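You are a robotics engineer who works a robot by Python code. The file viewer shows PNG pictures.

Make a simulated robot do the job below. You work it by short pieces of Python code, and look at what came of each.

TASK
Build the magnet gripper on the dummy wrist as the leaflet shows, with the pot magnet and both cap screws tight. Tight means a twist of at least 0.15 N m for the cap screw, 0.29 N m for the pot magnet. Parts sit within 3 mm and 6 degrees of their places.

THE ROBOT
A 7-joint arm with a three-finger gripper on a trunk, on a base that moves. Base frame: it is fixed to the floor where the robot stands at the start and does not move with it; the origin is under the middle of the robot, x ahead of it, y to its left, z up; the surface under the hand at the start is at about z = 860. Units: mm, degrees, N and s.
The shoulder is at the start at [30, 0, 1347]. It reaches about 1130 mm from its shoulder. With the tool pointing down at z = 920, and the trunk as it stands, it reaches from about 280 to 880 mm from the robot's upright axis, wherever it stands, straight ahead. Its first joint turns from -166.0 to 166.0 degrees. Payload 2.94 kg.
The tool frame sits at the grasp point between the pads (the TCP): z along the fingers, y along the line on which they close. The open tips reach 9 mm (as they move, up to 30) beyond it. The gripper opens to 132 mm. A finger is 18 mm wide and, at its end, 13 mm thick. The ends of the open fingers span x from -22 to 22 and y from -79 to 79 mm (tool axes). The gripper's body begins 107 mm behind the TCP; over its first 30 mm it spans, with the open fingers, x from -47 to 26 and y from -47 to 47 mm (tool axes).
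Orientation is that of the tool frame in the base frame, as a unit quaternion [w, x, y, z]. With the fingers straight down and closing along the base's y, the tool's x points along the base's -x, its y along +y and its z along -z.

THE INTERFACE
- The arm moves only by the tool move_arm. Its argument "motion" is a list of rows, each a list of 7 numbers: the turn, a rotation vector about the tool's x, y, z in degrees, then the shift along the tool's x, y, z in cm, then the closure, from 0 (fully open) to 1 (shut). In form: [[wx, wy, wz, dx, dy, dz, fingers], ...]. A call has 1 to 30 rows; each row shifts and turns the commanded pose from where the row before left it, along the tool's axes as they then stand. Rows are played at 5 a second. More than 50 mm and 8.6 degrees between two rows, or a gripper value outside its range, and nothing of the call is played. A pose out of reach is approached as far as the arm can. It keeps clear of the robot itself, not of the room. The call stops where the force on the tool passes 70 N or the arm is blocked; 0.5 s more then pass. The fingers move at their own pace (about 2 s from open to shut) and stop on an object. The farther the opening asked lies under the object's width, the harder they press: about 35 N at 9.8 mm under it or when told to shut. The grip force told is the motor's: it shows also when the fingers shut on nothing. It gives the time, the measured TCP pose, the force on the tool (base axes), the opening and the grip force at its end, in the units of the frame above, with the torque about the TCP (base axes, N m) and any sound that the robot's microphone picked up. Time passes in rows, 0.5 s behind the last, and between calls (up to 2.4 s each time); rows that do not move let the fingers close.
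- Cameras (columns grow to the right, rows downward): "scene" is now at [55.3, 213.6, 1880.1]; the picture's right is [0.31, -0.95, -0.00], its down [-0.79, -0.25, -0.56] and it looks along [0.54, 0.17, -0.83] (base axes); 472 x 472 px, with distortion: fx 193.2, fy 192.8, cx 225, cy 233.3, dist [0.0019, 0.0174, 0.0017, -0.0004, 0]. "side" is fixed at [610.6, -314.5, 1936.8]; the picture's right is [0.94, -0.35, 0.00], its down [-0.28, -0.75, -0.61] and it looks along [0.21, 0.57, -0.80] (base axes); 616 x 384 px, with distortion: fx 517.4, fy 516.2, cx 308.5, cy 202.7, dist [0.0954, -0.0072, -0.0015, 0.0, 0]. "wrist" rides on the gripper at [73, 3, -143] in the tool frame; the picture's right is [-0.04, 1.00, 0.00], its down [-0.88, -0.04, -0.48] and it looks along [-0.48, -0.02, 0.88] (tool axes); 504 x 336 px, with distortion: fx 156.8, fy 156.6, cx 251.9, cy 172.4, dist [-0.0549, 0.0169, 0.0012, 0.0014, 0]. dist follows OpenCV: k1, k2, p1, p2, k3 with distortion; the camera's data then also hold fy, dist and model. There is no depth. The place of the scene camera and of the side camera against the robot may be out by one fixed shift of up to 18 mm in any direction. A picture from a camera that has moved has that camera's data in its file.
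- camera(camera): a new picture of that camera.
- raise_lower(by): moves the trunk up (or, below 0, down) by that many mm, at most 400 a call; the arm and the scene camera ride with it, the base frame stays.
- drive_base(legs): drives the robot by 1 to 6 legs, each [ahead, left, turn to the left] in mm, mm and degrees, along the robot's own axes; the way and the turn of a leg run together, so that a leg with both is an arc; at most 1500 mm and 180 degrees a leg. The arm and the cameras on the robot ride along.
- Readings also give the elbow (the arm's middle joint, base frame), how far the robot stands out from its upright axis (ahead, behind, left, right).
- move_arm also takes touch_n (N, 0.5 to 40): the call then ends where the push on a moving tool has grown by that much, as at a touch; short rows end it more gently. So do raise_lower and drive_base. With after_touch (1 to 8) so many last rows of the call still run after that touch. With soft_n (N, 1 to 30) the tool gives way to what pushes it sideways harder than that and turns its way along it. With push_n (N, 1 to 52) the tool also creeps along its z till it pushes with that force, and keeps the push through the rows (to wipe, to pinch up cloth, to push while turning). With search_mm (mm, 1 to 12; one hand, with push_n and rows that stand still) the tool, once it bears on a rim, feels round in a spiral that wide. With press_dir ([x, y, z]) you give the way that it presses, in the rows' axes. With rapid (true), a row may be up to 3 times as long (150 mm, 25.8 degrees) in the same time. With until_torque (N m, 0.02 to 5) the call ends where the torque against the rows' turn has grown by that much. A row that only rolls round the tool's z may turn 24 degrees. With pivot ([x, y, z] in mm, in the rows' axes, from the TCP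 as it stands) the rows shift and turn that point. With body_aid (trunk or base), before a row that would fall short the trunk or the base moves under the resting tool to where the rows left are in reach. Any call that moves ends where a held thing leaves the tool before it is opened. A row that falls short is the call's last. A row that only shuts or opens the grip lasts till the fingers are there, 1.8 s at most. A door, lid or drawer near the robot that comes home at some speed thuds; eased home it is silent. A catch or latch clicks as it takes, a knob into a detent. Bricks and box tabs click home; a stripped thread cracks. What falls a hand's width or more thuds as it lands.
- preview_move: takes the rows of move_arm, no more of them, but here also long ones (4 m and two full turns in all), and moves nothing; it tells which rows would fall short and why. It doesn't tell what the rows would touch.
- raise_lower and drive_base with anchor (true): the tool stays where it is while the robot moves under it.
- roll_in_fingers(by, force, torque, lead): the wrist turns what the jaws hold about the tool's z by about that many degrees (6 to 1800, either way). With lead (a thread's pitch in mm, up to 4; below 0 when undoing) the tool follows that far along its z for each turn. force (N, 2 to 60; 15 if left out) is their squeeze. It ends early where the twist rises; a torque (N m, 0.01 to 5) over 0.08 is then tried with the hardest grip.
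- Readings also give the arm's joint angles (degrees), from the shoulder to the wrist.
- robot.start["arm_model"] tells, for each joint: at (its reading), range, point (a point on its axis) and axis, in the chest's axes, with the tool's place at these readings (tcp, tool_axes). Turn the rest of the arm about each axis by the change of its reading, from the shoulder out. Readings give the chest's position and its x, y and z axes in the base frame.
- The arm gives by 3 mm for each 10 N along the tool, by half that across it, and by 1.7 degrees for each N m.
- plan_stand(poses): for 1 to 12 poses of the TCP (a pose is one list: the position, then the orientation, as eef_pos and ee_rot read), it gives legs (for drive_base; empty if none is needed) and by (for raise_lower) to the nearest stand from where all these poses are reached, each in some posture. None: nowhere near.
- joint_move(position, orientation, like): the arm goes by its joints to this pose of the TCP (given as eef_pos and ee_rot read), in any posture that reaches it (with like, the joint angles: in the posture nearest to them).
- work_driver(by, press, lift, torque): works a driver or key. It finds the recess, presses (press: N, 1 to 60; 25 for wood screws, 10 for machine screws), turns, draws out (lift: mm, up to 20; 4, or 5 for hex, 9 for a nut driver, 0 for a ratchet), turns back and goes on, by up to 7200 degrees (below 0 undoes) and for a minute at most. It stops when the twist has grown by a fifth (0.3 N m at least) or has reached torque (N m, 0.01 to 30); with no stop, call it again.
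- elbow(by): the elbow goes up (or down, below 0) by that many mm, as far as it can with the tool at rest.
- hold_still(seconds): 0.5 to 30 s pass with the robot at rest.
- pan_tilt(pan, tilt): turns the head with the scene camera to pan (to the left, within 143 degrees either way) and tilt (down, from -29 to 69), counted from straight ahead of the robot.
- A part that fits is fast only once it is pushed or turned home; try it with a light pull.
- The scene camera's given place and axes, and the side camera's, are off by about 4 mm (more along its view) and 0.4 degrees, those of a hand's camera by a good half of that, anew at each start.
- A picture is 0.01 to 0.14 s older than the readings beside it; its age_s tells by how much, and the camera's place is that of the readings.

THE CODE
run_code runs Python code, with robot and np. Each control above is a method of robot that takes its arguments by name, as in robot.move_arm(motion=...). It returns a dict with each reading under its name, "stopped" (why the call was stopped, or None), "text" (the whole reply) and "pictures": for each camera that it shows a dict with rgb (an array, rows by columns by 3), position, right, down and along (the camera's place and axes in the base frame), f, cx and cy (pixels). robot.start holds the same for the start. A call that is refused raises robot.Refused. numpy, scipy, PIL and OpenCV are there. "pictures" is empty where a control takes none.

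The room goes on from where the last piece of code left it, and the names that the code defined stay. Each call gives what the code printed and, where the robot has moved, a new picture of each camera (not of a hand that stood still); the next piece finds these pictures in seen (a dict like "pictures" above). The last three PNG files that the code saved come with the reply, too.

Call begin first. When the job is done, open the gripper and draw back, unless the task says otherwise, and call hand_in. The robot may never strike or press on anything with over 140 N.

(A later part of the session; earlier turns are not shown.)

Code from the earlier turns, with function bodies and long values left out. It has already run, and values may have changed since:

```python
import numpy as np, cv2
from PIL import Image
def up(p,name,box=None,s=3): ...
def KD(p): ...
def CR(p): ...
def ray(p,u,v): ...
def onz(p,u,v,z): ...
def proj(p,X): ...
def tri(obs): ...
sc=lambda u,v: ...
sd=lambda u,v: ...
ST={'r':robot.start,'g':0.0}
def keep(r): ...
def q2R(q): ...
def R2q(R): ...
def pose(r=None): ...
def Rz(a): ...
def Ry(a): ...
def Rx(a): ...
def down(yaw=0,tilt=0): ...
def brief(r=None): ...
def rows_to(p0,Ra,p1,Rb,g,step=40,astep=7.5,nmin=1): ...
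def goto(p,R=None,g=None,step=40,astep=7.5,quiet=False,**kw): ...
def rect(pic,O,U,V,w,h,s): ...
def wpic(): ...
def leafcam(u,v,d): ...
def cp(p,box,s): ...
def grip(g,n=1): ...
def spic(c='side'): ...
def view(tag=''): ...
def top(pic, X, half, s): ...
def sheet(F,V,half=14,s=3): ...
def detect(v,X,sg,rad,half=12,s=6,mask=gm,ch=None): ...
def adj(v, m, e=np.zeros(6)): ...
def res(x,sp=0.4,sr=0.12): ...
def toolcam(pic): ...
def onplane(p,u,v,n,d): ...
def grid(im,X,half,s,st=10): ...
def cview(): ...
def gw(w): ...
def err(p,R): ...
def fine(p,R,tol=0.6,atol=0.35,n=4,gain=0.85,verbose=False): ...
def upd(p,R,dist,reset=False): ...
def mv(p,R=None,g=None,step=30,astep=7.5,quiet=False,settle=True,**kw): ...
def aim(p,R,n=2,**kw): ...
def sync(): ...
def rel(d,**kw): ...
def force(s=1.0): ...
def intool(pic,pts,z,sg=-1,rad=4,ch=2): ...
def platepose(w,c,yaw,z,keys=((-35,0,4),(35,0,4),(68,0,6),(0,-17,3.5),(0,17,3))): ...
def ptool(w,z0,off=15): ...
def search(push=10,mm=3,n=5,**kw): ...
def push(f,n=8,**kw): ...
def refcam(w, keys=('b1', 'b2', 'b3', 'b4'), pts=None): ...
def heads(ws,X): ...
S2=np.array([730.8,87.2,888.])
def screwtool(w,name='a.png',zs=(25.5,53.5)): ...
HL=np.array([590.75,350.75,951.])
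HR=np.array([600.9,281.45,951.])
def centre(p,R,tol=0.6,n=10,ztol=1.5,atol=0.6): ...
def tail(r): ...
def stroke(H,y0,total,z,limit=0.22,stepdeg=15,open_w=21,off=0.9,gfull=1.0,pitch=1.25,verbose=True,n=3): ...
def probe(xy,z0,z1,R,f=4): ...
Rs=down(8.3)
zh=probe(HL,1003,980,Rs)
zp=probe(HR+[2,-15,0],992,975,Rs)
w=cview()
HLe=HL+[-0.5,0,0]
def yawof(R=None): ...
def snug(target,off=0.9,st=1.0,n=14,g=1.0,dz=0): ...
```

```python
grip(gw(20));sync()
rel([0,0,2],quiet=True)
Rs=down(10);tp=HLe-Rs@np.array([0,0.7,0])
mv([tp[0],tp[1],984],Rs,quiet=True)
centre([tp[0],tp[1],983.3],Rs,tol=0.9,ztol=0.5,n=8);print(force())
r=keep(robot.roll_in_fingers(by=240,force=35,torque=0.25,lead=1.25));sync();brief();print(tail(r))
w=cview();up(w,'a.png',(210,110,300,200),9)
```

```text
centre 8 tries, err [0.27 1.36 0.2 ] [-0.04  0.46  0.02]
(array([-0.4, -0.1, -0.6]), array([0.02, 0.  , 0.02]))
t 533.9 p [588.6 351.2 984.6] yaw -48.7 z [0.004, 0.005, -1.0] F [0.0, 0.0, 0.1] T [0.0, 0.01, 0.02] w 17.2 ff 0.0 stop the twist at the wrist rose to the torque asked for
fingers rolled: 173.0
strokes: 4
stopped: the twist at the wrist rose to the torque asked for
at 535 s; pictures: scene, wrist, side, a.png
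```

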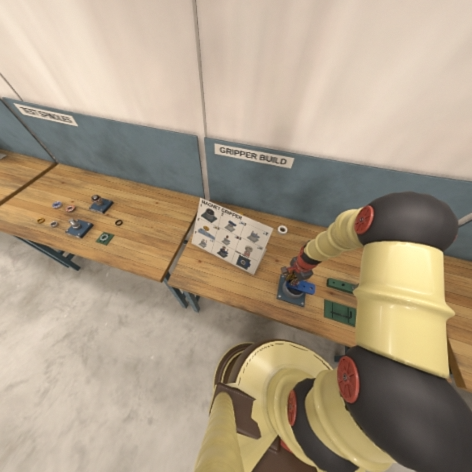

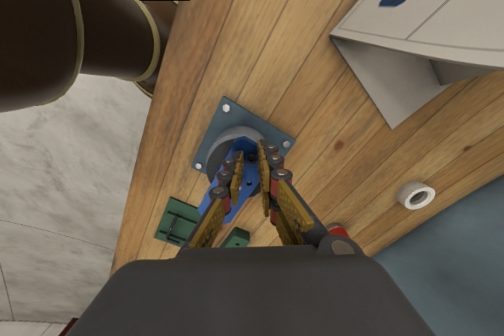

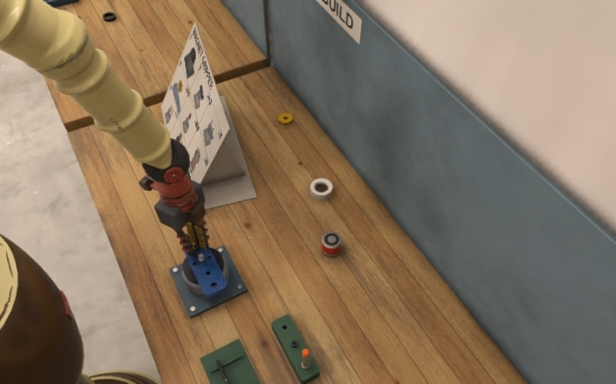

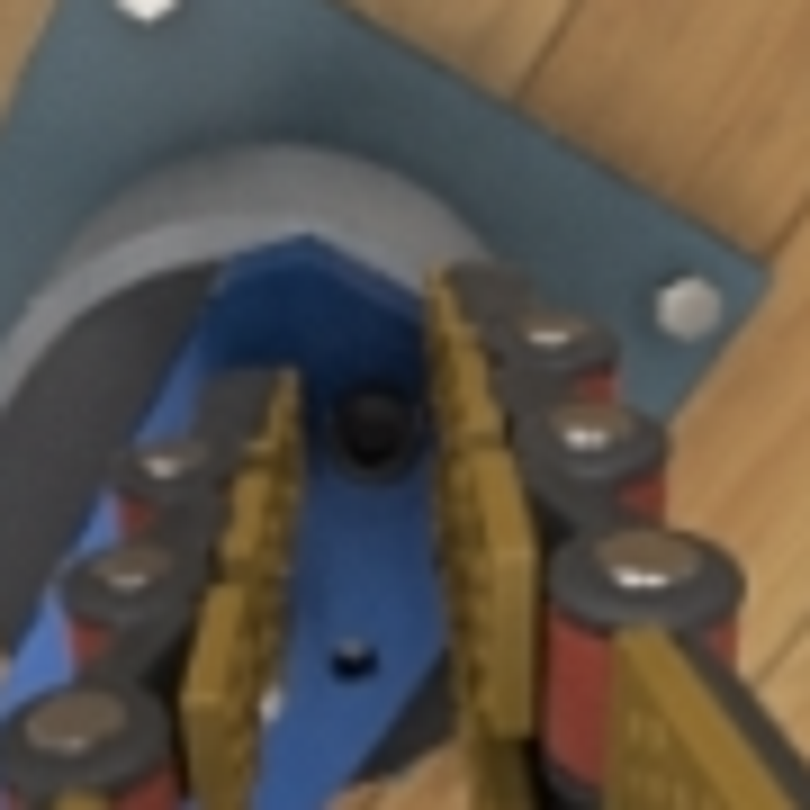

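```python
Rs=down(10);tp=HLe-Rs@np.array([0,0.9,0])
grip(gw(21));sync()
mv([tp[0],tp[1],984],Rs,quiet=True)
centre([tp[0],tp[1],983.2],Rs,tol=0.9,ztol=0.5,n=8);print(force())
grip(1.0,2);brief();print(force())
snug(0.26,st=0.7,n=8)
```

```text
centre 6 tries, err [-0.09  0.36  0.2 ] [-0.01  0.11 -0.1 ]
(array([ 0.3,  0.3, -0.3]), array([-0.02, -0.03, -0.01]))
t 546.5 p [589.1 350.4 983.6] yaw 10.0 z [0.0, -0.004, -1.0] F [-0.1, -2.4, -0.6] T [-0.06, -0.02, -0.04] w 10.2 ff 35.6 stop None
(array([ 0.3, -1.8, -1. ]), array([-0.01,  0.04, -0.07]))
yaw 9.5 [589.1 350.4 983.7] [ 0.3 -2.  -0.3] [-0.01  0.04 -0.04] 10.2 None 
yaw 8.5 [589.7 350.1 984. ] [-1.7 -1.9  2.9] [-0.02  0.06 -0.04] 10.0 None 
yaw 7.9 [589.8 350.2 984.1] [-2.  -2.4  2. ] [-0.04  0.05  0.04] 10.0 None 
yaw 7.2 [589.6 350.1 984.2] [-3.5 -3.4  2.8] [-0.04  0.02 -0.01] 10.0 None 
yaw 6.2 [589.5 350.1 984.2] [-1.8 -1.9  1.5] [-0.07  0.04 -0.02] 9.6 None 
yaw 5.7 [589.6 350.2 984.3] [-2.5 -1.   1.6] [0.01 0.07 0.01] 9.6 None 
yaw 5.3 [589.5 350.1 984.3] [-2.   0.9  1.7] [ 0.01  0.08 -0.01] 9.6 None 
yaw 4.5 [589.5 350.1 984.3] [-1.8  1.9  2.2] [ 0.    0.04 -0.02] 9.6 None
at 559 s; pictures: scene, wrist, side
```

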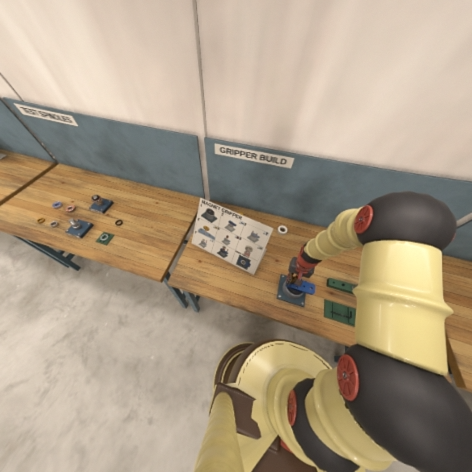

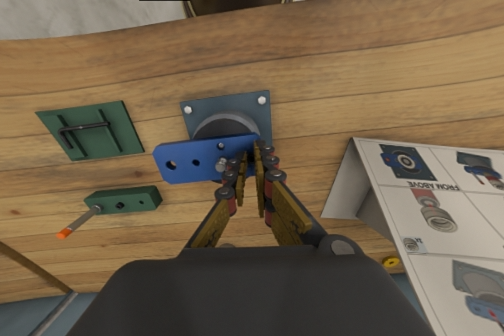

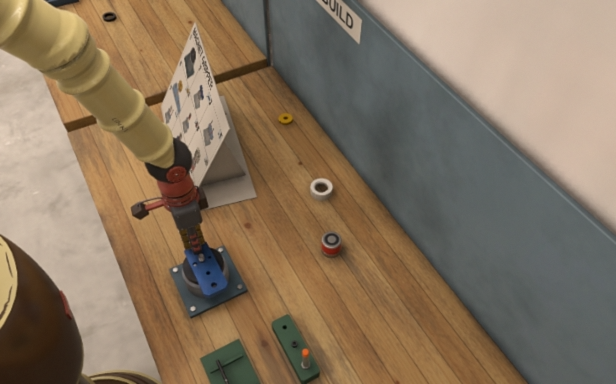

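```python
def regrip(H,y0,z,off=0.9,open_w=20,gfull=1.0):
    Rs=down(y0);tp=H-Rs@np.array([0,off,0])
    if ST['g']>gw(open_w)+1e-6: grip(gw(open_w));sync()
    mv([tp[0],tp[1],z+1.5],Rs,quiet=True)
    centre([tp[0],tp[1],z+1.5],Rs,tol=0.9,ztol=1.2,n=5)
    push(2.0,n=5)
    grip(gfull,2);brief();sync()
def twist(lims,off=0.9,sp=3,n=8,g=1.0,**kw):
    for L in lims:
        y0=yawof()
        r=keep(robot.move_arm(motion=[[0,0,sp,0,0,0,g]]*n,until_torque=L,pivot=[0,off,30],**kw))
        print('lim',L,'turned %.1f'%((y0-yawof()+180)%360-180),pose()[0],r['force'],r['torque'],r['grip_width'],'STOP' if r['stopped'] else '-',tail(r) if not r['stopped'] or 'torque grew' not in r['stopped'] else '')
        keep(robot.hold_still(seconds=0.5))
    sync()
regrip(HLe,50,982)
twist([0.1,0.15,0.2,0.2,0.25],n=6)
```

```text
centre 2 tries, err [ 0.64  0.47 -0.2 ] [0.1  0.05 0.2 ]
t 565.7 p [590.5 348.8 982.6] yaw 49.8 z [0.0, 0.0, -1.0] F [-1.0, 0.9, 1.5] T [0.06, 0.07, 0.0] w 19.6 ff 0.6 stop None
t 567.1 p [589.4 350.7 982.6] yaw 49.9 z [-0.004, 0.0, -1.0] F [0.8, 1.9, 0.9] T [0.08, 0.0, 0.02] w 11.1 ff 34.8 stop None
lim 0.1 turned 1.2 [589.5 350.7 982.5] [-0.7, 2.1, 0.1] [0.06, 0.02, -0.07] 11.1 STOP 
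lim 0.15 turned 1.4 [589.6 350.7 982.5] [-2.0, 1.2, 1.2] [0.04, -0.01, -0.07] 11.1 STOP 
lim 0.2 turned 1.2 [589.6 350.7 982.5] [-2.0, 1.6, 1.7] [0.04, 0.0, -0.1] 11.1 STOP 
lim 0.2 turned 1.0 [589.6 350.7 982.5] [-2.4, 1.5, 2.2] [0.04, -0.02, 0.02] 11.1 STOP 
lim 0.25 turned 2.5 [589.5 350.7 982.5] [-0.6, -2.1, 1.4] [0.01, 0.0, -0.02] 11.1 STOP
at 574 s; pictures: scene, wrist, side
```

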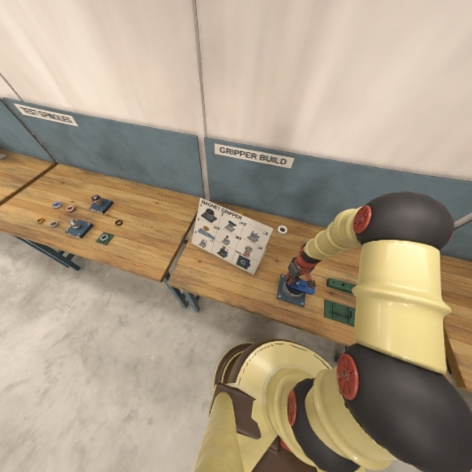

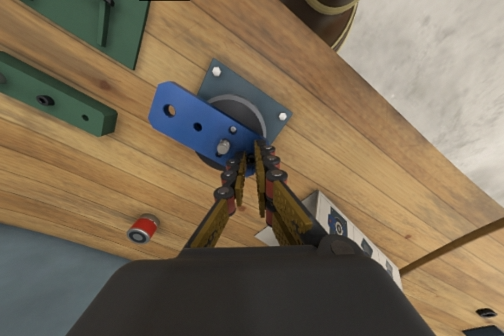

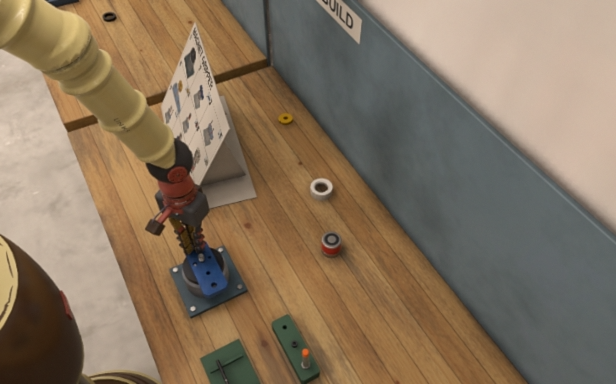

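```python
print(force())
twist([0.3,0.3],sp=1.5,n=10)
print(force())
```

```text
(array([-0.8, -2.5, -0.7]), array([-0.02, -0.01, -0.05]))
lim 0.3 turned 14.7 [589.6 350.8 982.5] [2.6, -1.7, 0.2] [0.02, -0.05, 0.13] 11.1 - 
lim 0.3 turned 14.8 [589.2 350.5 982.4] [0.6, 0.5, -1.0] [0.07, -0.05, 0.17] 11.1 - 
(array([ 0.8,  2.3, -0.2]), array([ 0.09, -0.06,  0.08]))
at 584 s; pictures: scene, wrist, side
```

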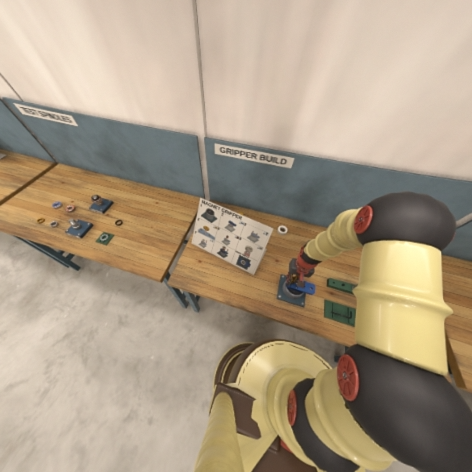

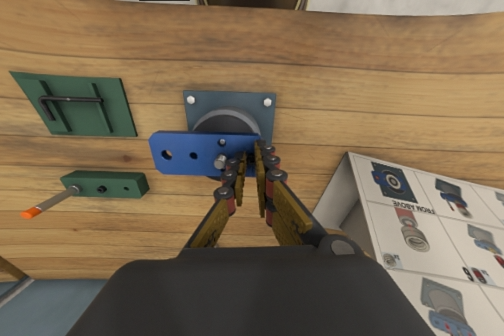

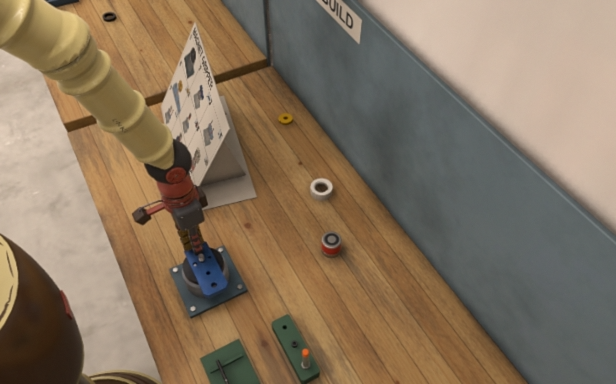

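```python
regrip(HLe,75,982)
print(force())
for sp,n in [(3,3),(3,3),(6,2),(6,2),(8,1),(8,1),(12,1),(12,1),(20,1),(20,1)]:
    y0=yawof()
    r=keep(robot.move_arm(motion=[[0,0,sp,0,0,0,1.0]]*n,until_torque=0.5))
    print(sp,n,'t',r['time_s'],'turned %.1f'%(y0-yawof()),pose()[0],r['force'],r['torque'],r['grip_width'],r['stopped'],tail(r))
print(force());sync()
```

```text
centre 5 tries, err [-0.08  0.22  1.5 ] [0.27 0.21 0.11]
t 593.8 p [591.2 350.6 983. ] yaw 74.7 z [0.001, -0.004, -1.0] F [0.2, 1.2, 2.3] T [0.08, 0.06, 0.01] w 19.9 ff 0.1 stop None
t 595.0 p [590.3 350.4 982. ] yaw 74.7 z [-0.001, -0.006, -1.0] F [-0.8, 1.0, 1.7] T [0.0, 0.08, 0.01] w 11.3 ff 35.5 stop None
(array([-0.9,  0.6,  1.9]), array([-0.01,  0.06, -0.03]))
3 3 t 597.0 turned 8.5 [590.3 350.2 981.8] [-2.0, 0.1, -0.6] [0.04, 0.09, 0.16] 11.3 None 
3 3 t 597.8 turned 8.8 [590.3 350.4 981.7] [-3.3, 4.9, -0.7] [0.08, -0.01, 0.1] 11.3 None 
6 2 t 598.6 turned 12.0 [590.  350.1 981.8] [-4.3, 1.1, 1.0] [0.03, 0.07, 0.1] 11.3 None 
6 2 t 599.3 turned 11.9 [589.6 350.8 981.5] [-4.5, 0.2, 0.7] [0.02, 0.09, 0.24] 11.3 None 
8 1 t 599.9 turned 7.9 [589.5 350.8 981.5] [-5.0, -0.7, -0.2] [0.0, 0.05, 0.22] 11.3 None 
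8 1 t 600.4 turned 7.9 [589.8 350.9 981.6] [-3.7, -0.8, -0.1] [0.08, 0.12, 0.11] 11.3 None 
12 1 t 600.9 turned 12.2 [589.5 350.9 981.6] [-5.0, -1.7, 2.5] [0.14, 0.05, 0.18] 11.3 None 
12 1 t 601.5 turned 11.8 [589.5 350.9 981.6] [-5.9, -1.1, -0.4] [0.08, -0.02, 0.23] 11.3 None 
20 1 t 602.3 turned 20.4 [589.1 351.1 981.6] [-6.6, -0.8, 5.5] [0.0, 0.12, 0.14] 11.3 None 
20 1 t 602.8 turned 20.1 [589.5 349.3 981.4] [-6.0, 0.4, 0.8] [0.02, 0.08, -0.03] 11.3 None 
(array([-5.8, -0.7,  0.1]), array([0.04, 0.02, 0.  ]))
at 604 s; pictures: scene, wrist, side
```

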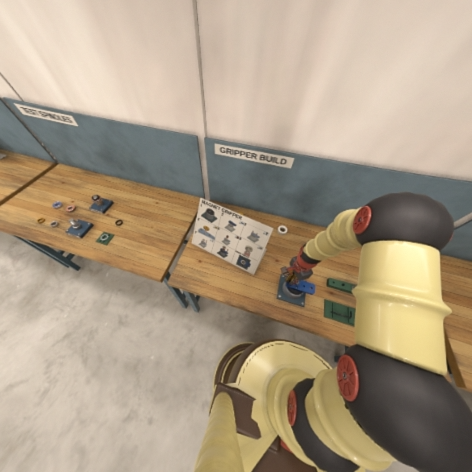

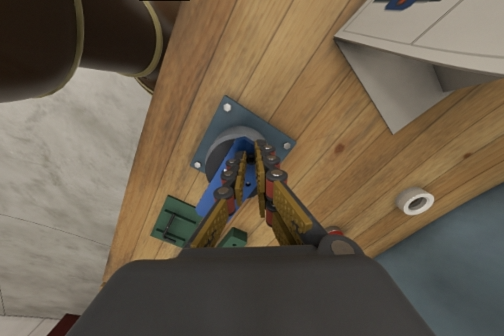

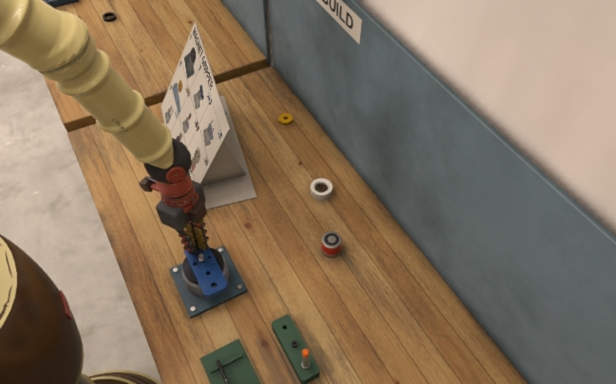

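```python
grip(gw(22));sync()
mv([HL[0],HL[1],1000],step=4,quiet=True);mv([HL[0],HL[1],1040],step=15,quiet=True)
Rs=down(-81.6)
mv([S2[0],S2[1]+10,1040],Rs,g=gw(28),step=25)
tp=S2-Rs@np.array([0,0.6,0])
mv([tp[0],tp[1],940],Rs,step=12)
centre([tp[0],tp[1],924],Rs,tol=0.9,n=5)
w=cview();up(w,'a.png',(210,110,300,240),8)
print(detect(w,S2+[0,0,2.7],-1,3.2,half=10,mask=None))
```

```text
t 612.5 p [ 732.6   97.7 1039.9] yaw -81.6 z [0.0, -0.006, -1.0] F [0.1, 0.7, -0.1] T [0.02, 0.02, -0.02] w 28.1 ff 0.1 stop None
t 615.3 p [728.4  85.1 939.7] yaw -81.4 z [0.003, 0.0, -1.0] F [0.3, 1.1, -0.3] T [-0.03, -0.01, 0.0] w 28.1 ff 0.1 stop None
centre 2 tries, err [ 0.41 -0.69  0.6 ] [-0.1   0.24  0.37]
(array([250.  , 156.41]), np.float32(3.598272), array([730.48,  88.7 , 890.7 ]))
at 619 s; pictures: scene, wrist, side, a.png
```

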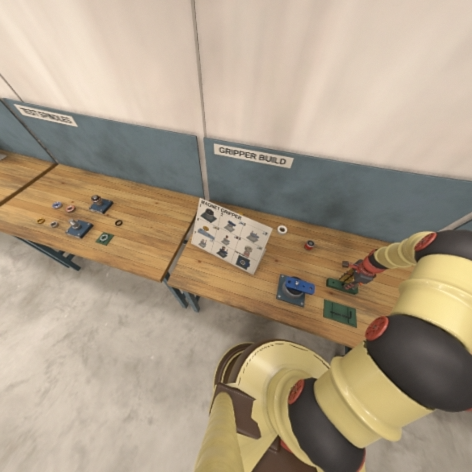

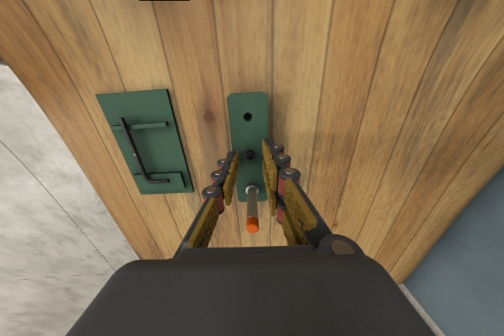

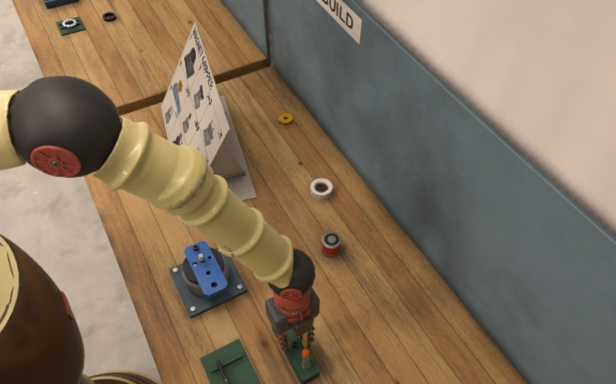

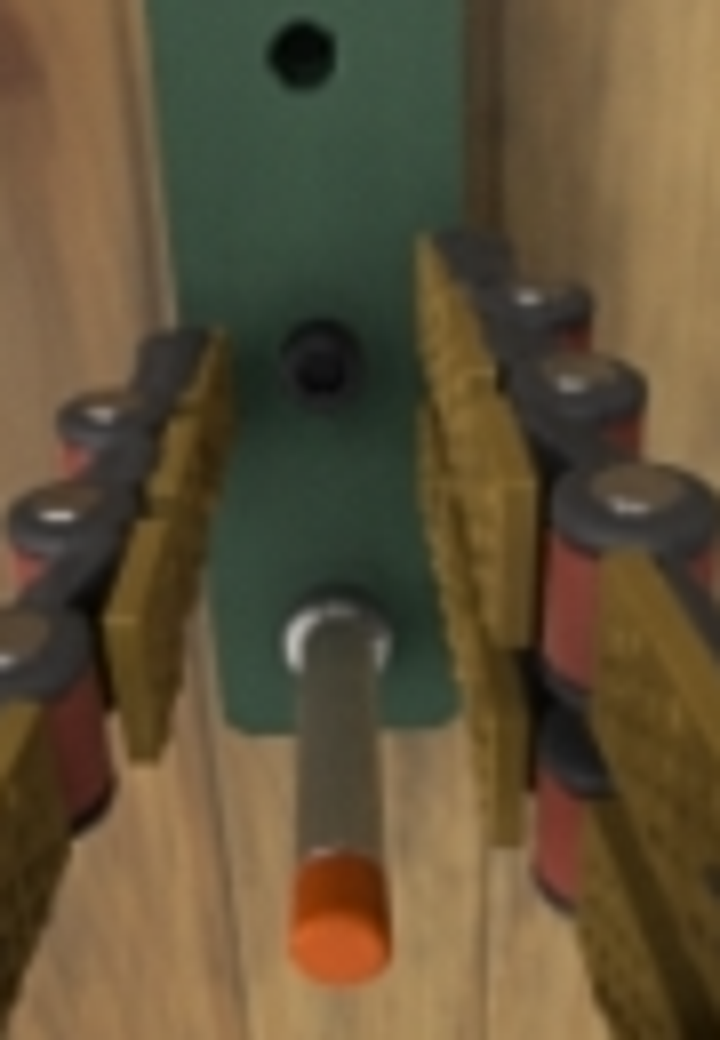

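```python
grip(gw(20));
centre([tp[0],tp[1]+0.3,920],Rs,tol=0.8,n=6)
push(2.0,n=6)
grip(1.0,2);brief();print(force());sync()
r=rel([0,0,12],step=1.5)
if not r['stopped']: r=rel([0,0,25],step=2.5)
if not r['stopped']: r=rel([0,0,20],step=4)
w=cview();Image.fromarray(screwtool(w)).save('a.png')
```

```text
centre 2 tries, err [ 0.71 -0.29  0.5 ] [-0.24 -0.1   0.12]
t 623.8 p [730.5  87.4 917.5] yaw -81.7 z [-0.0, 0.003, -1.0] F [1.1, -1.0, 2.9] T [-0.07, 0.04, 0.03] w 20.0 ff 0.1 stop None
t 625.2 p [730.   88.1 915.7] yaw -81.6 z [0.0, 0.0, -1.0] F [0.0, 0.6, 2.3] T [0.05, -0.01, 0.02] w 11.1 ff 34.7 stop None
(array([-0.4,  0.3,  1.6]), array([0.03, 0.02, 0.03]))
t 628.0 p [731.2  88.7 927.9] yaw -81.6 z [-0.003, -0.0, -1.0] F [-0.8, 0.4, -0.2] T [-0.02, 0.02, -0.01] w 11.1 ff 35.1 stop None
t 630.8 p [731.3  87.9 954. ] yaw -81.6 z [0.0, 0.0, -1.0] F [-0.2, -0.3, -0.1] T [-0.02, -0.05, 0.0] w 11.1 ff 35.1 stop None
t 632.8 p [729.2  88.2 973.2] yaw -81.6 z [0.0, 0.0, -1.0] F [0.2, -0.6, -0.3] T [0.01, -0.01, -0.03] w 11.1 ff 34.8 stop None
at 634 s; pictures: scene, wrist, side, a.png
```

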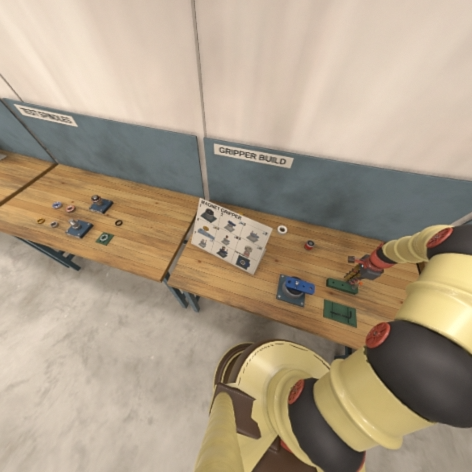

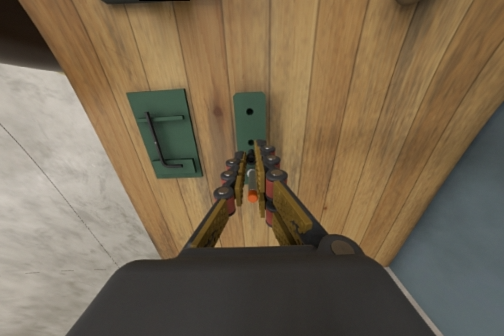

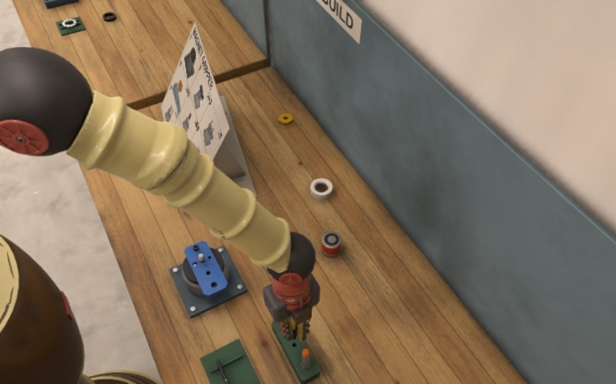

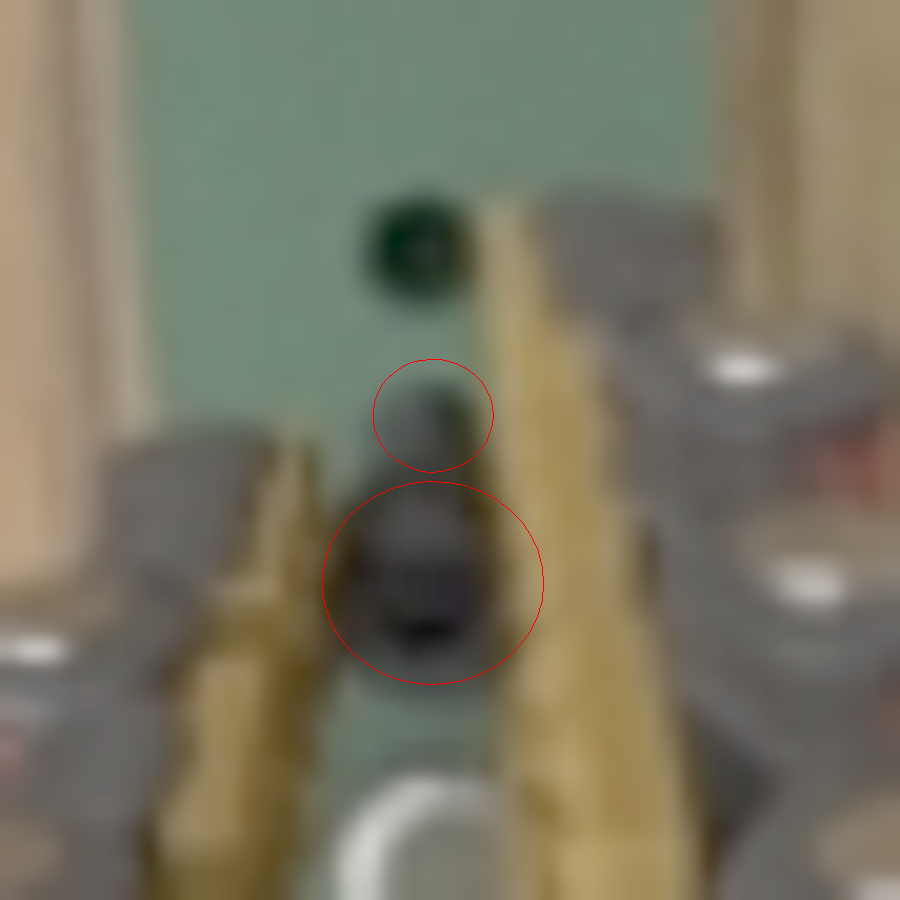

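```python
mv([730,88,1045],step=8,quiet=True)
Rs=down(-68)
HRe=HR+[-0.3,0,0]
tp=HRe-Rs@np.array([0,0.9,0])
mv([tp[0],tp[1],1045],Rs,step=12,astep=5)
mv([tp[0],tp[1],1012],Rs,step=5)
centre([tp[0],tp[1],1005],Rs)
r=search(6,3)
print(force(),pose()[0]-tp)
w=cview();Image.fromarray(screwtool(w)).save('a.png')
```

```text
t 641.7 p [ 598.7  280.5 1045.7] yaw -68.0 z [-0.004, -0.002, -1.0] F [-0.3, -0.1, 0.5] T [0.01, 0.01, 0.04] w 11.1 ff 35.0 stop None
t 644.1 p [ 600.2  282.  1012.7] yaw -68.1 z [-0.001, 0.003, -1.0] F [-0.2, 0.1, 0.0] T [0.0, -0.01, -0.02] w 11.1 ff 35.1 stop None
centre 3 tries, err [-0.13  0.51 -1.4 ] [-0.16 -0.03  0.14]
stopped in row 5: it sank and bears again, or is held from two sides; the commanded pose is now the measured one
t 655.6 p [599.4 280.5 988.4] yaw -68.0 z [0.011, -0.005, -1.0] F [-0.7, -3.7, -1.0] T [-0.06, -0.02, 0.01] w 11.1 ff 35.6 stop stopped in row 5: it sank and bears again, or is held from two sides; the commanded pose is now the measured one
(array([ 0.3, -3.7, -0.5]), array([-0.05, -0.06,  0.  ])) [-0.37 -0.61 37.4 ]
at 657 s; pictures: scene, wrist, side, a.png
```

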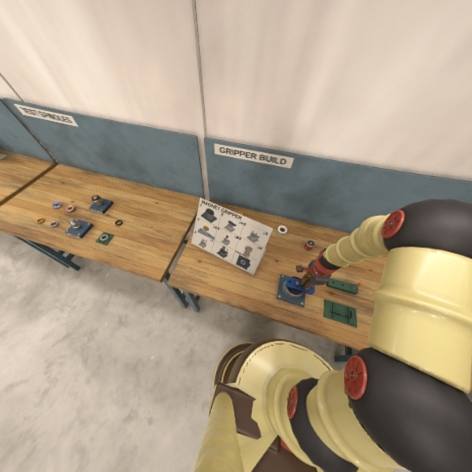

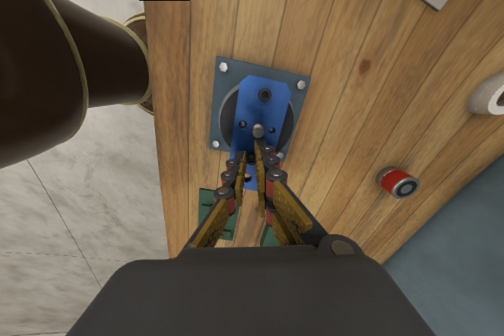

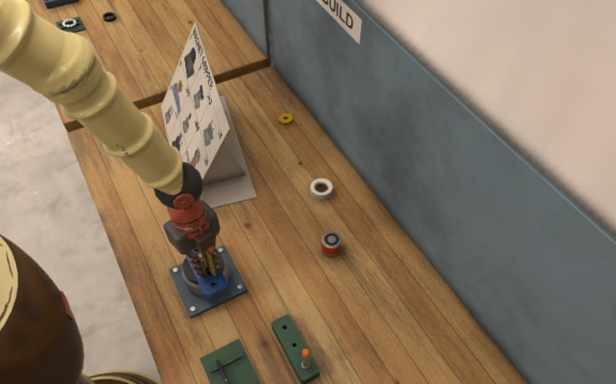

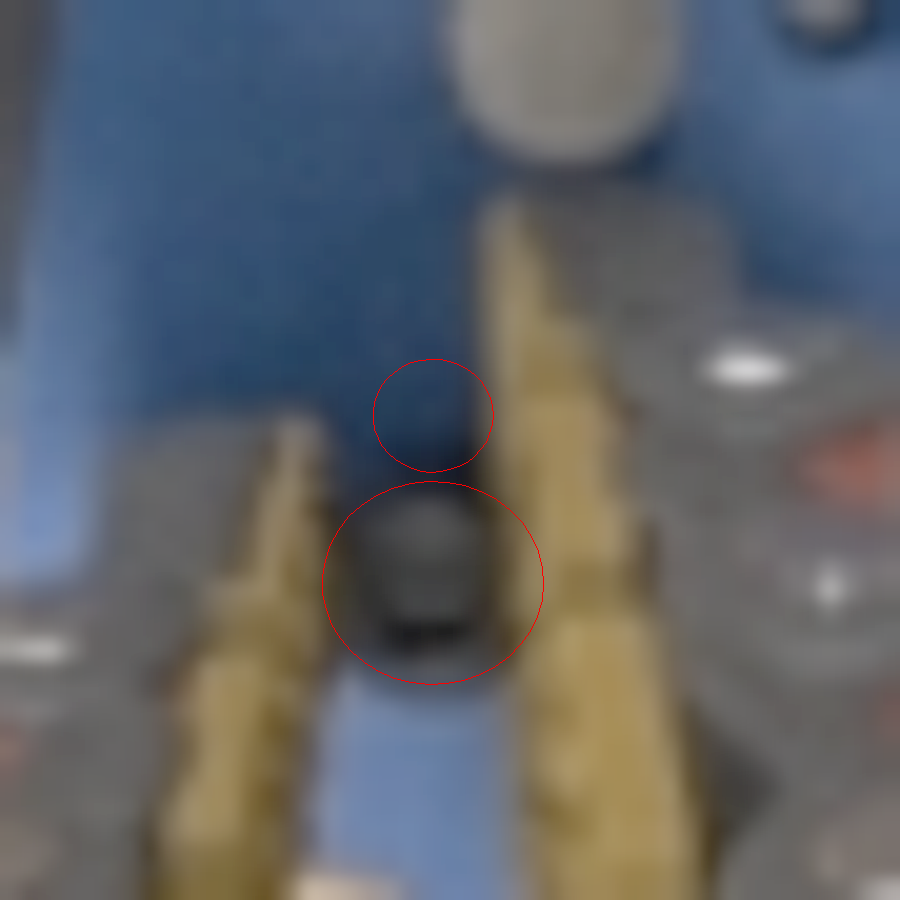

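```python
r=keep(robot.move_arm(motion=[[0,0,7.5,0,0,0,1.0]]*12,push_n=5,until_torque=0.15,pivot=[0,0.9,30]));sync();brief();print(tail(r),r['joint angles'])
print(force())
r=keep(robot.move_arm(motion=[[0,0,0,0,0,-0.1,1.0]]*3));brief();print(force())
r=keep(robot.move_arm(motion=[[0,0,0,0,0,0.15,1.0]]));brief();sync()
```

```text
t 660.0 p [599.7 282.6 986.9] yaw -157.9 z [0.011, -0.004, -1.0] F [0.0, -3.8, 1.9] T [-0.18, -0.07, -0.02] w 11.1 ff 34.4 stop None
 [7.3, 14.5, 46.5, 100.3, -0.8, 17.8, 160.1]
(array([ 0.2, -2.9,  2.6]), array([-0.12, -0.1 ,  0.  ]))
t 661.8 p [599.7 282.7 986.9] yaw -157.9 z [0.009, -0.006, -1.0] F [1.3, -4.6, -7.1] T [-0.09, -0.08, 0.01] w 11.1 ff 35.1 stop None
(array([ 1.7, -2. , -7.4]), array([-0.08, -0.03, -0.02]))
t 663.1 p [599.7 282.7 986.9] yaw -157.9 z [0.011, -0.006, -1.0] F [1.6, -2.3, -3.8] T [-0.08, -0.08, -0.04] w 11.1 ff 34.6 stop None
at 663 s; pictures: scene, wrist, side
```

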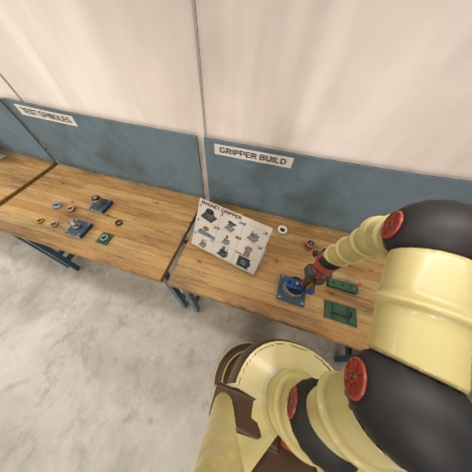

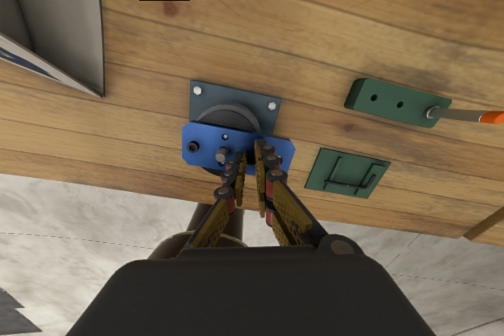

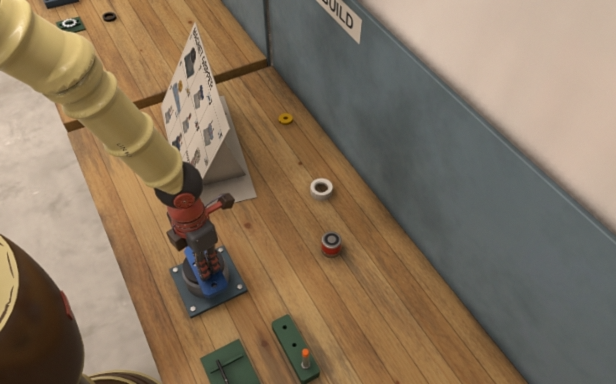

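```python
def hstroke(H,y0,deg,z,limit=0.2,off=0.9,open_w=19,gfull=1.0,pitch=1.25,sp=8):
    Rs=down(y0);tp=H-Rs@np.array([0,off,0])
    grip(gw(open_w));sync()
    mv([tp[0],tp[1],z],Rs,quiet=True,astep=8)
    for i in range(3):
        e,a=err([tp[0],tp[1],z],Rs)
        if np.hypot(e[0],e[1])<1.3 and abs(e[2])<1.0: break
        mv([tp[0],tp[1],z],Rs,quiet=True)
    grip(gfull,2);w0=ST['r']['grip_width'];ya=yawof()
    n=int(round(deg/sp))
    r=keep(robot.move_arm(motion=[[0,0,sp,0,0,pitch*sp/3600,gfull]]*n,until_torque=limit,pivot=[0,off,30]));sync()
    d=(ya-yawof())%360
    if d>300:d-=360
    print('turned %.0f'%d,pose()[0],r['force'],r['torque'],w0,r['grip_width'],r['stopped'],tail(r) if not r['stopped'] else '')
    return d,r['stopped']
HRe=np.array([600.0,281.2,951.])
tot=90
for i in range(9):
    d,s=hstroke(HRe,-66,96,max(983.2,985.5-tot/360*1.25));tot+=d
    if s: break
print(tot)
```

```text
turned 96 [600.3 282.4 984.4] [0.2, 3.4, 0.4] [0.04, -0.04, 0.01] 11.4 11.0 None 
turned 96 [600.  282.3 983.6] [0.7, -1.8, 0.2] [0.01, -0.02, 0.04] 11.2 11.2 None 
turned 96 [599.6 283.4 983.2] [-1.0, -2.7, 0.5] [-0.07, -0.03, 0.02] 11.3 11.3 None 
turned 96 [598.7 281.9 985.5] [-1.6, 2.6, 0.1] [0.04, 0.01, 0.02] 11.4 11.1 None 
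turned 96 [599.1 282.  984.9] [-1.5, 2.2, 0.2] [0.04, 0.04, 0.04] 11.7 11.5 None 
turned 96 [599.7 282.9 983.8] [4.5, -0.2, -0.4] [0.03, -0.13, 0.04] 11.3 11.3 None 
turned 96 [599.7 281.8 983.7] [2.6, -1.0, 1.5] [-0.02, -0.09, -0.01] 11.3 11.3 None 
turned 96 [599.6 283.4 983.5] [-2.8, 0.2, 0.4] [0.01, -0.01, 0.0] 11.4 11.4 None 
turned 96 [599.6 282.1 981.8] [5.1, 0.4, 0.3] [-0.02, -0.16, 0.02] 11.3 11.3 None 
954.0907493892346
at 748 s; pictures: scene, wrist, side
```

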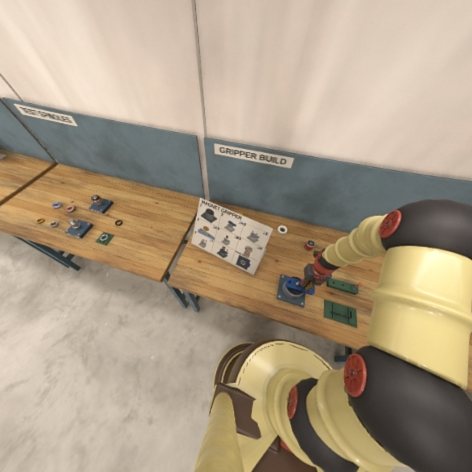

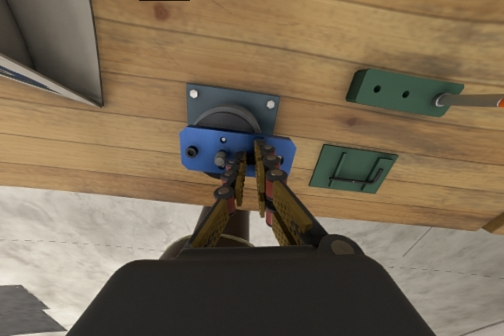

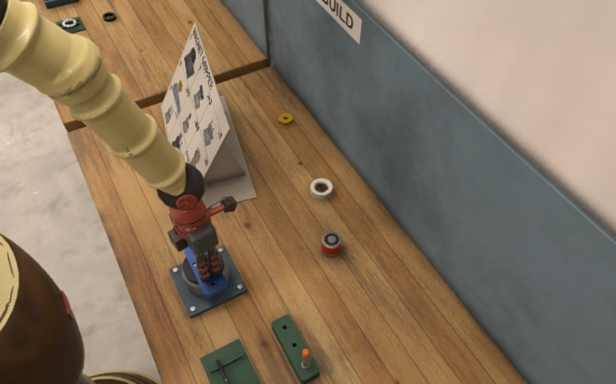

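```python
HRe=np.array([599.9,281.4,951.])
for i in range(11):
    d,s=hstroke(HRe,-66,96,983.0,limit=0.18);tot+=d
    if s: break
print(tot)
```

```text
turned 88 [600.6 282.3 981.8] [-1.9, -0.5, 1.4] [-0.01, -0.06, -0.06] 11.1 10.7 stopped in row 12: the torque grew by the amount asked; the commanded pose is now the measured one 
1041.8226259448074
at 761 s; pictures: scene, wrist, side
```

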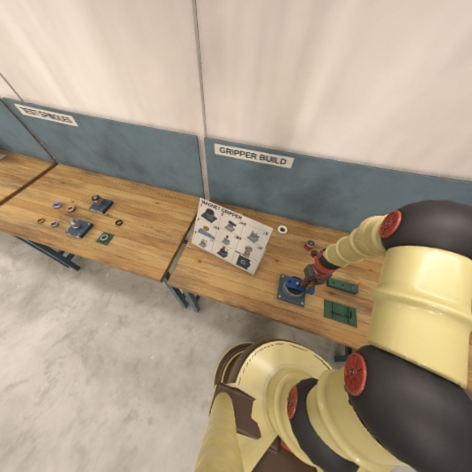

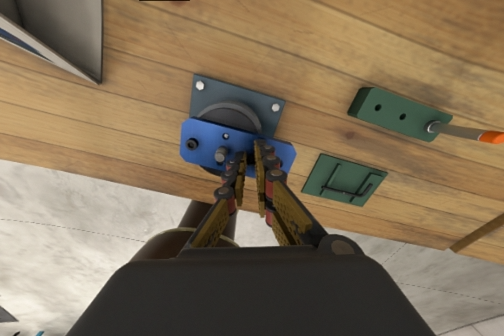

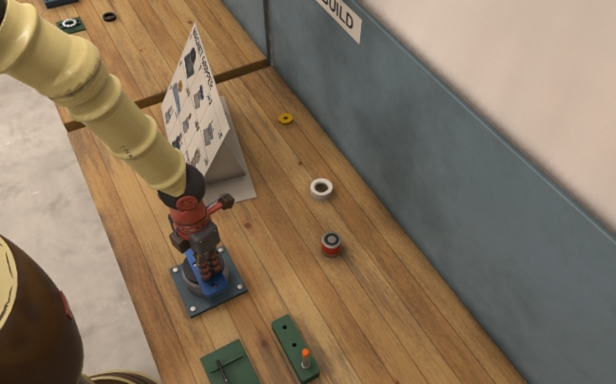

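```python
regrip(HRe,-66,982,open_w=19)
print(force())
def slip(seq):
    for sp,n in seq:
        y0=yawof()
        r=keep(robot.move_arm(motion=[[0,0,sp,0,0,0,1.0]]*n,until_torque=0.5))
        print(sp,n,'t',r['time_s'],'turned %.1f'%(y0-yawof()),pose()[0],r['force'],r['torque'],r['grip_width'],r['stopped'],tail(r))
    sync()
twist([0.15,0.2,0.25],n=4)
slip([(3,3),(6,2),(6,2),(8,1),(8,1),(8,1),(8,1)])
print(force())
```

```text
centre 1 tries, err [0.38 0.53 1.1 ] [ 0.1  -0.06 -0.24]
t 767.6 p [598.7 280.4 982.4] yaw -65.9 z [-0.001, -0.002, -1.0] F [0.0, 0.2, 0.6] T [-0.01, -0.03, -0.03] w 18.7 ff 0.0 stop None
t 769.0 p [600.5 280.9 982.1] yaw -65.8 z [0.0, 0.0, -1.0] F [0.9, 1.3, 0.9] T [0.04, -0.05, 0.01] w 11.4 ff 35.0 stop None
(array([ 0.4,  2.7, -0.9]), array([ 0.04, -0.07,  0.  ]))
lim 0.15 turned 12.2 [600.3 281.  982.1] [2.8, 1.5, -0.1] [0.03, -0.02, 0.04] 11.4 - 
lim 0.2 turned 11.4 [600.3 281.2 982.1] [2.7, 3.0, 0.2] [0.01, -0.02, 0.1] 11.4 - 
lim 0.25 turned 12.2 [600.4 281.4 982. ] [0.9, 3.2, 1.3] [0.04, -0.11, 0.06] 11.4 - 
3 3 t 776.6 turned 8.9 [598.9 282.4 982.5] [2.8, 1.1, 1.2] [0.03, -0.01, 0.14] 11.4 None 
6 2 t 777.3 turned 11.8 [599.  282.6 982.5] [2.6, 3.3, -0.7] [0.05, -0.06, 0.11] 11.4 None 
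6 2 t 778.1 turned 12.1 [599.1 282.8 982.5] [2.2, 4.1, -0.3] [0.05, -0.06, 0.09] 11.4 None 
8 1 t 778.6 turned 8.0 [599.2 282.8 982.6] [2.8, 4.1, -1.3] [0.02, -0.05, 0.1] 11.4 None 
8 1 t 779.1 turned 8.0 [599.3 282.9 982.6] [1.4, 3.1, 1.3] [0.06, -0.04, 0.06] 11.4 None 
8 1 t 779.6 turned 8.0 [600.5 282.5 981. ] [3.2, 5.7, 1.6] [0.02, 0.01, 0.09] 11.4 None 
8 1 t 780.2 turned 8.0 [600.6 282.5 981. ] [4.7, 6.4, -1.3] [0.0, -0.08, 0.09] 11.4 None 
(array([6.1, 7.1, 0.6]), array([ 0.07, -0.11,  0.04]))
at 781 s; pictures: scene, wrist, side
```

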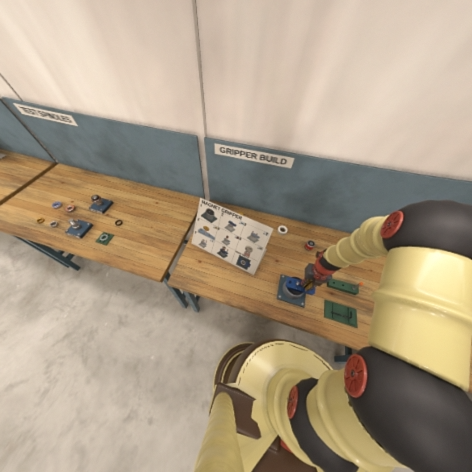

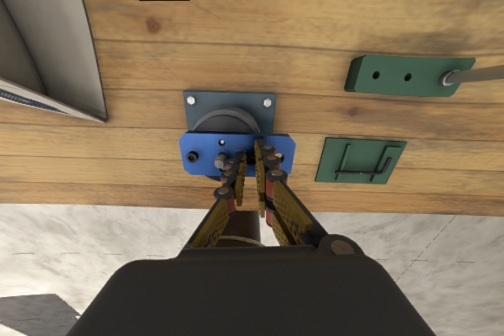

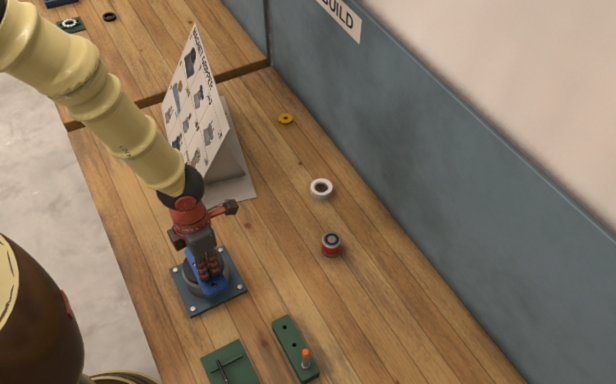

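```python
tot+=100
HRe=np.array([600.2,281.5,951.])
for i in range(8):
    d,s=hstroke(HRe,-66,96,983.0,limit=0.22);tot+=d
    if s and d<30: break
print(tot)
```

```text
turned 96 [598.9 282.4 982.4] [-2.1, 1.4, 0.3] [0.01, -0.03, 0.0] 11.4 11.4 None 
turned 96 [600.2 282.3 983.6] [2.8, -1.0, 1.0] [-0.14, -0.08, -0.01] 11.2 11.2 None 
turned 96 [599.3 282.7 981.5] [-2.6, -1.8, -0.3] [-0.06, -0.02, -0.02] 11.0 11.0 None 
turned 96 [599.  282.4 982.5] [0.0, 0.5, -2.7] [-0.02, 0.06, 0.03] 11.7 11.2 None 
turned 96 [600.4 282.3 982.2] [-0.9, -0.4, 1.0] [0.01, -0.02, 0.07] 11.0 11.0 None 
turned 96 [600.6 282.4 980.9] [-0.4, 0.1, 2.0] [0.0, 0.06, -0.03] 11.2 11.2 None 
turned 96 [598.9 282.9 982.6] [-2.8, 3.4, 1.1] [0.06, 0.03, 0.13] 11.5 11.5 None 
turned 79 [599.  282.2 982.2] [-3.0, -1.3, 0.0] [0.01, 0.08, -0.03] 11.3 11.3 stopped in row 12: the torque grew by the amount asked; the commanded pose is now the measured one 
1893.7519484215063
at 868 s; pictures: scene, wrist, side
```

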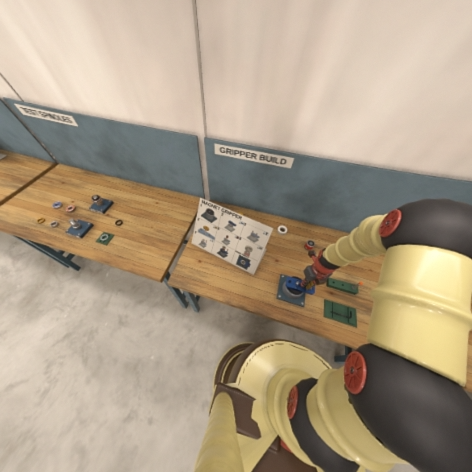

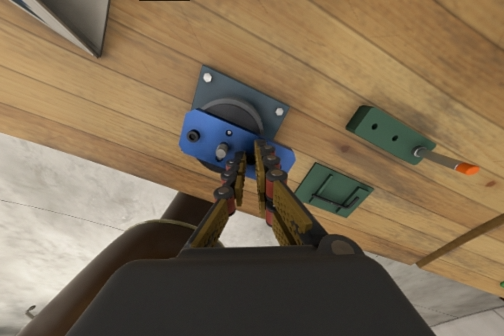

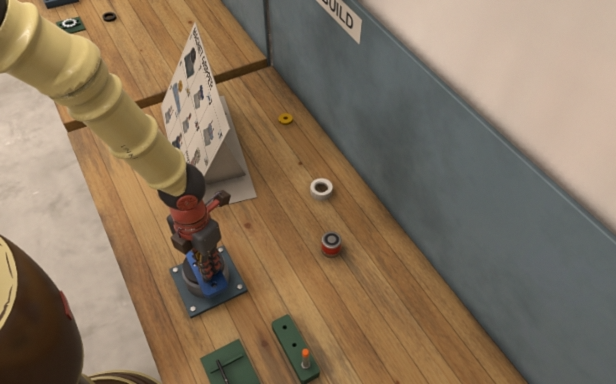

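```python
regrip(HRe,-66,982,open_w=19)
print(force())
twist([0.15,0.2,0.25],n=4)
slip([(3,3),(6,2),(6,2),(8,1),(8,1),(8,1),(8,1)])
print(force())
```

```text
centre 4 tries, err [ 0.48 -0.37 -0.6 ] [ 0.1  -0.06 -0.08]
t 877.2 p [598.6 281.9 982.8] yaw -65.9 z [0.0, 0.0, -1.0] F [-1.1, -0.6, 4.7] T [0.02, 0.04, 0.01] w 18.8 ff 0.1 stop None
t 878.4 p [599.9 281.3 982.1] yaw -65.8 z [-0.004, -0.002, -1.0] F [-2.8, -1.3, 1.2] T [-0.03, 0.07, 0.11] w 11.7 ff 35.3 stop None
(array([-2.7, -1.8,  1.4]), array([-0.05,  0.01,  0.03]))
lim 0.15 turned 0.5 [599.9 280.8 982.1] [-0.6, -2.0, 1.6] [0.07, -0.03, -0.06] 11.0 STOP 
lim 0.2 turned 2.9 [598.6 280.8 981.6] [-1.5, -1.1, 1.8] [-0.01, -0.05, -0.11] 11.0 STOP 
lim 0.25 turned 11.6 [598.5 281.1 981.6] [-2.3, -0.4, 3.4] [-0.01, -0.02, 0.15] 11.0 - 
3 3 t 884.9 turned 8.4 [600.8 281.7 982.1] [-3.9, -1.5, 3.4] [0.0, -0.06, 0.23] 11.0 None 
6 2 t 885.7 turned 12.6 [600.8 281.7 982.1] [-0.6, -0.6, 0.5] [0.0, -0.04, 0.13] 11.0 None 
6 2 t 886.5 turned 11.5 [600.6 281.7 982.1] [-2.0, 2.5, -0.3] [0.02, -0.05, 0.15] 11.0 None 
8 1 t 887.0 turned 7.8 [600.7 281.9 982.1] [-0.4, 0.2, 3.4] [0.02, -0.06, 0.09] 11.0 None 
8 1 t 887.6 turned 8.4 [600.9 281.9 982.1] [-1.5, 1.3, 2.9] [0.01, -0.04, 0.11] 11.0 None 
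8 1 t 888.2 turned 8.2 [600.8 281.8 982.1] [-2.0, -0.3, -0.9] [0.0, 0.01, 0.11] 11.0 None 
8 1 t 888.7 turned 7.9 [601.  282.  982.1] [0.1, 0.7, -0.4] [0.03, 0.03, 0.14] 11.0 None 
(array([0. , 0.4, 0.3]), array([0.  , 0.  , 0.07]))
at 890 s; pictures: scene, wrist, side
```

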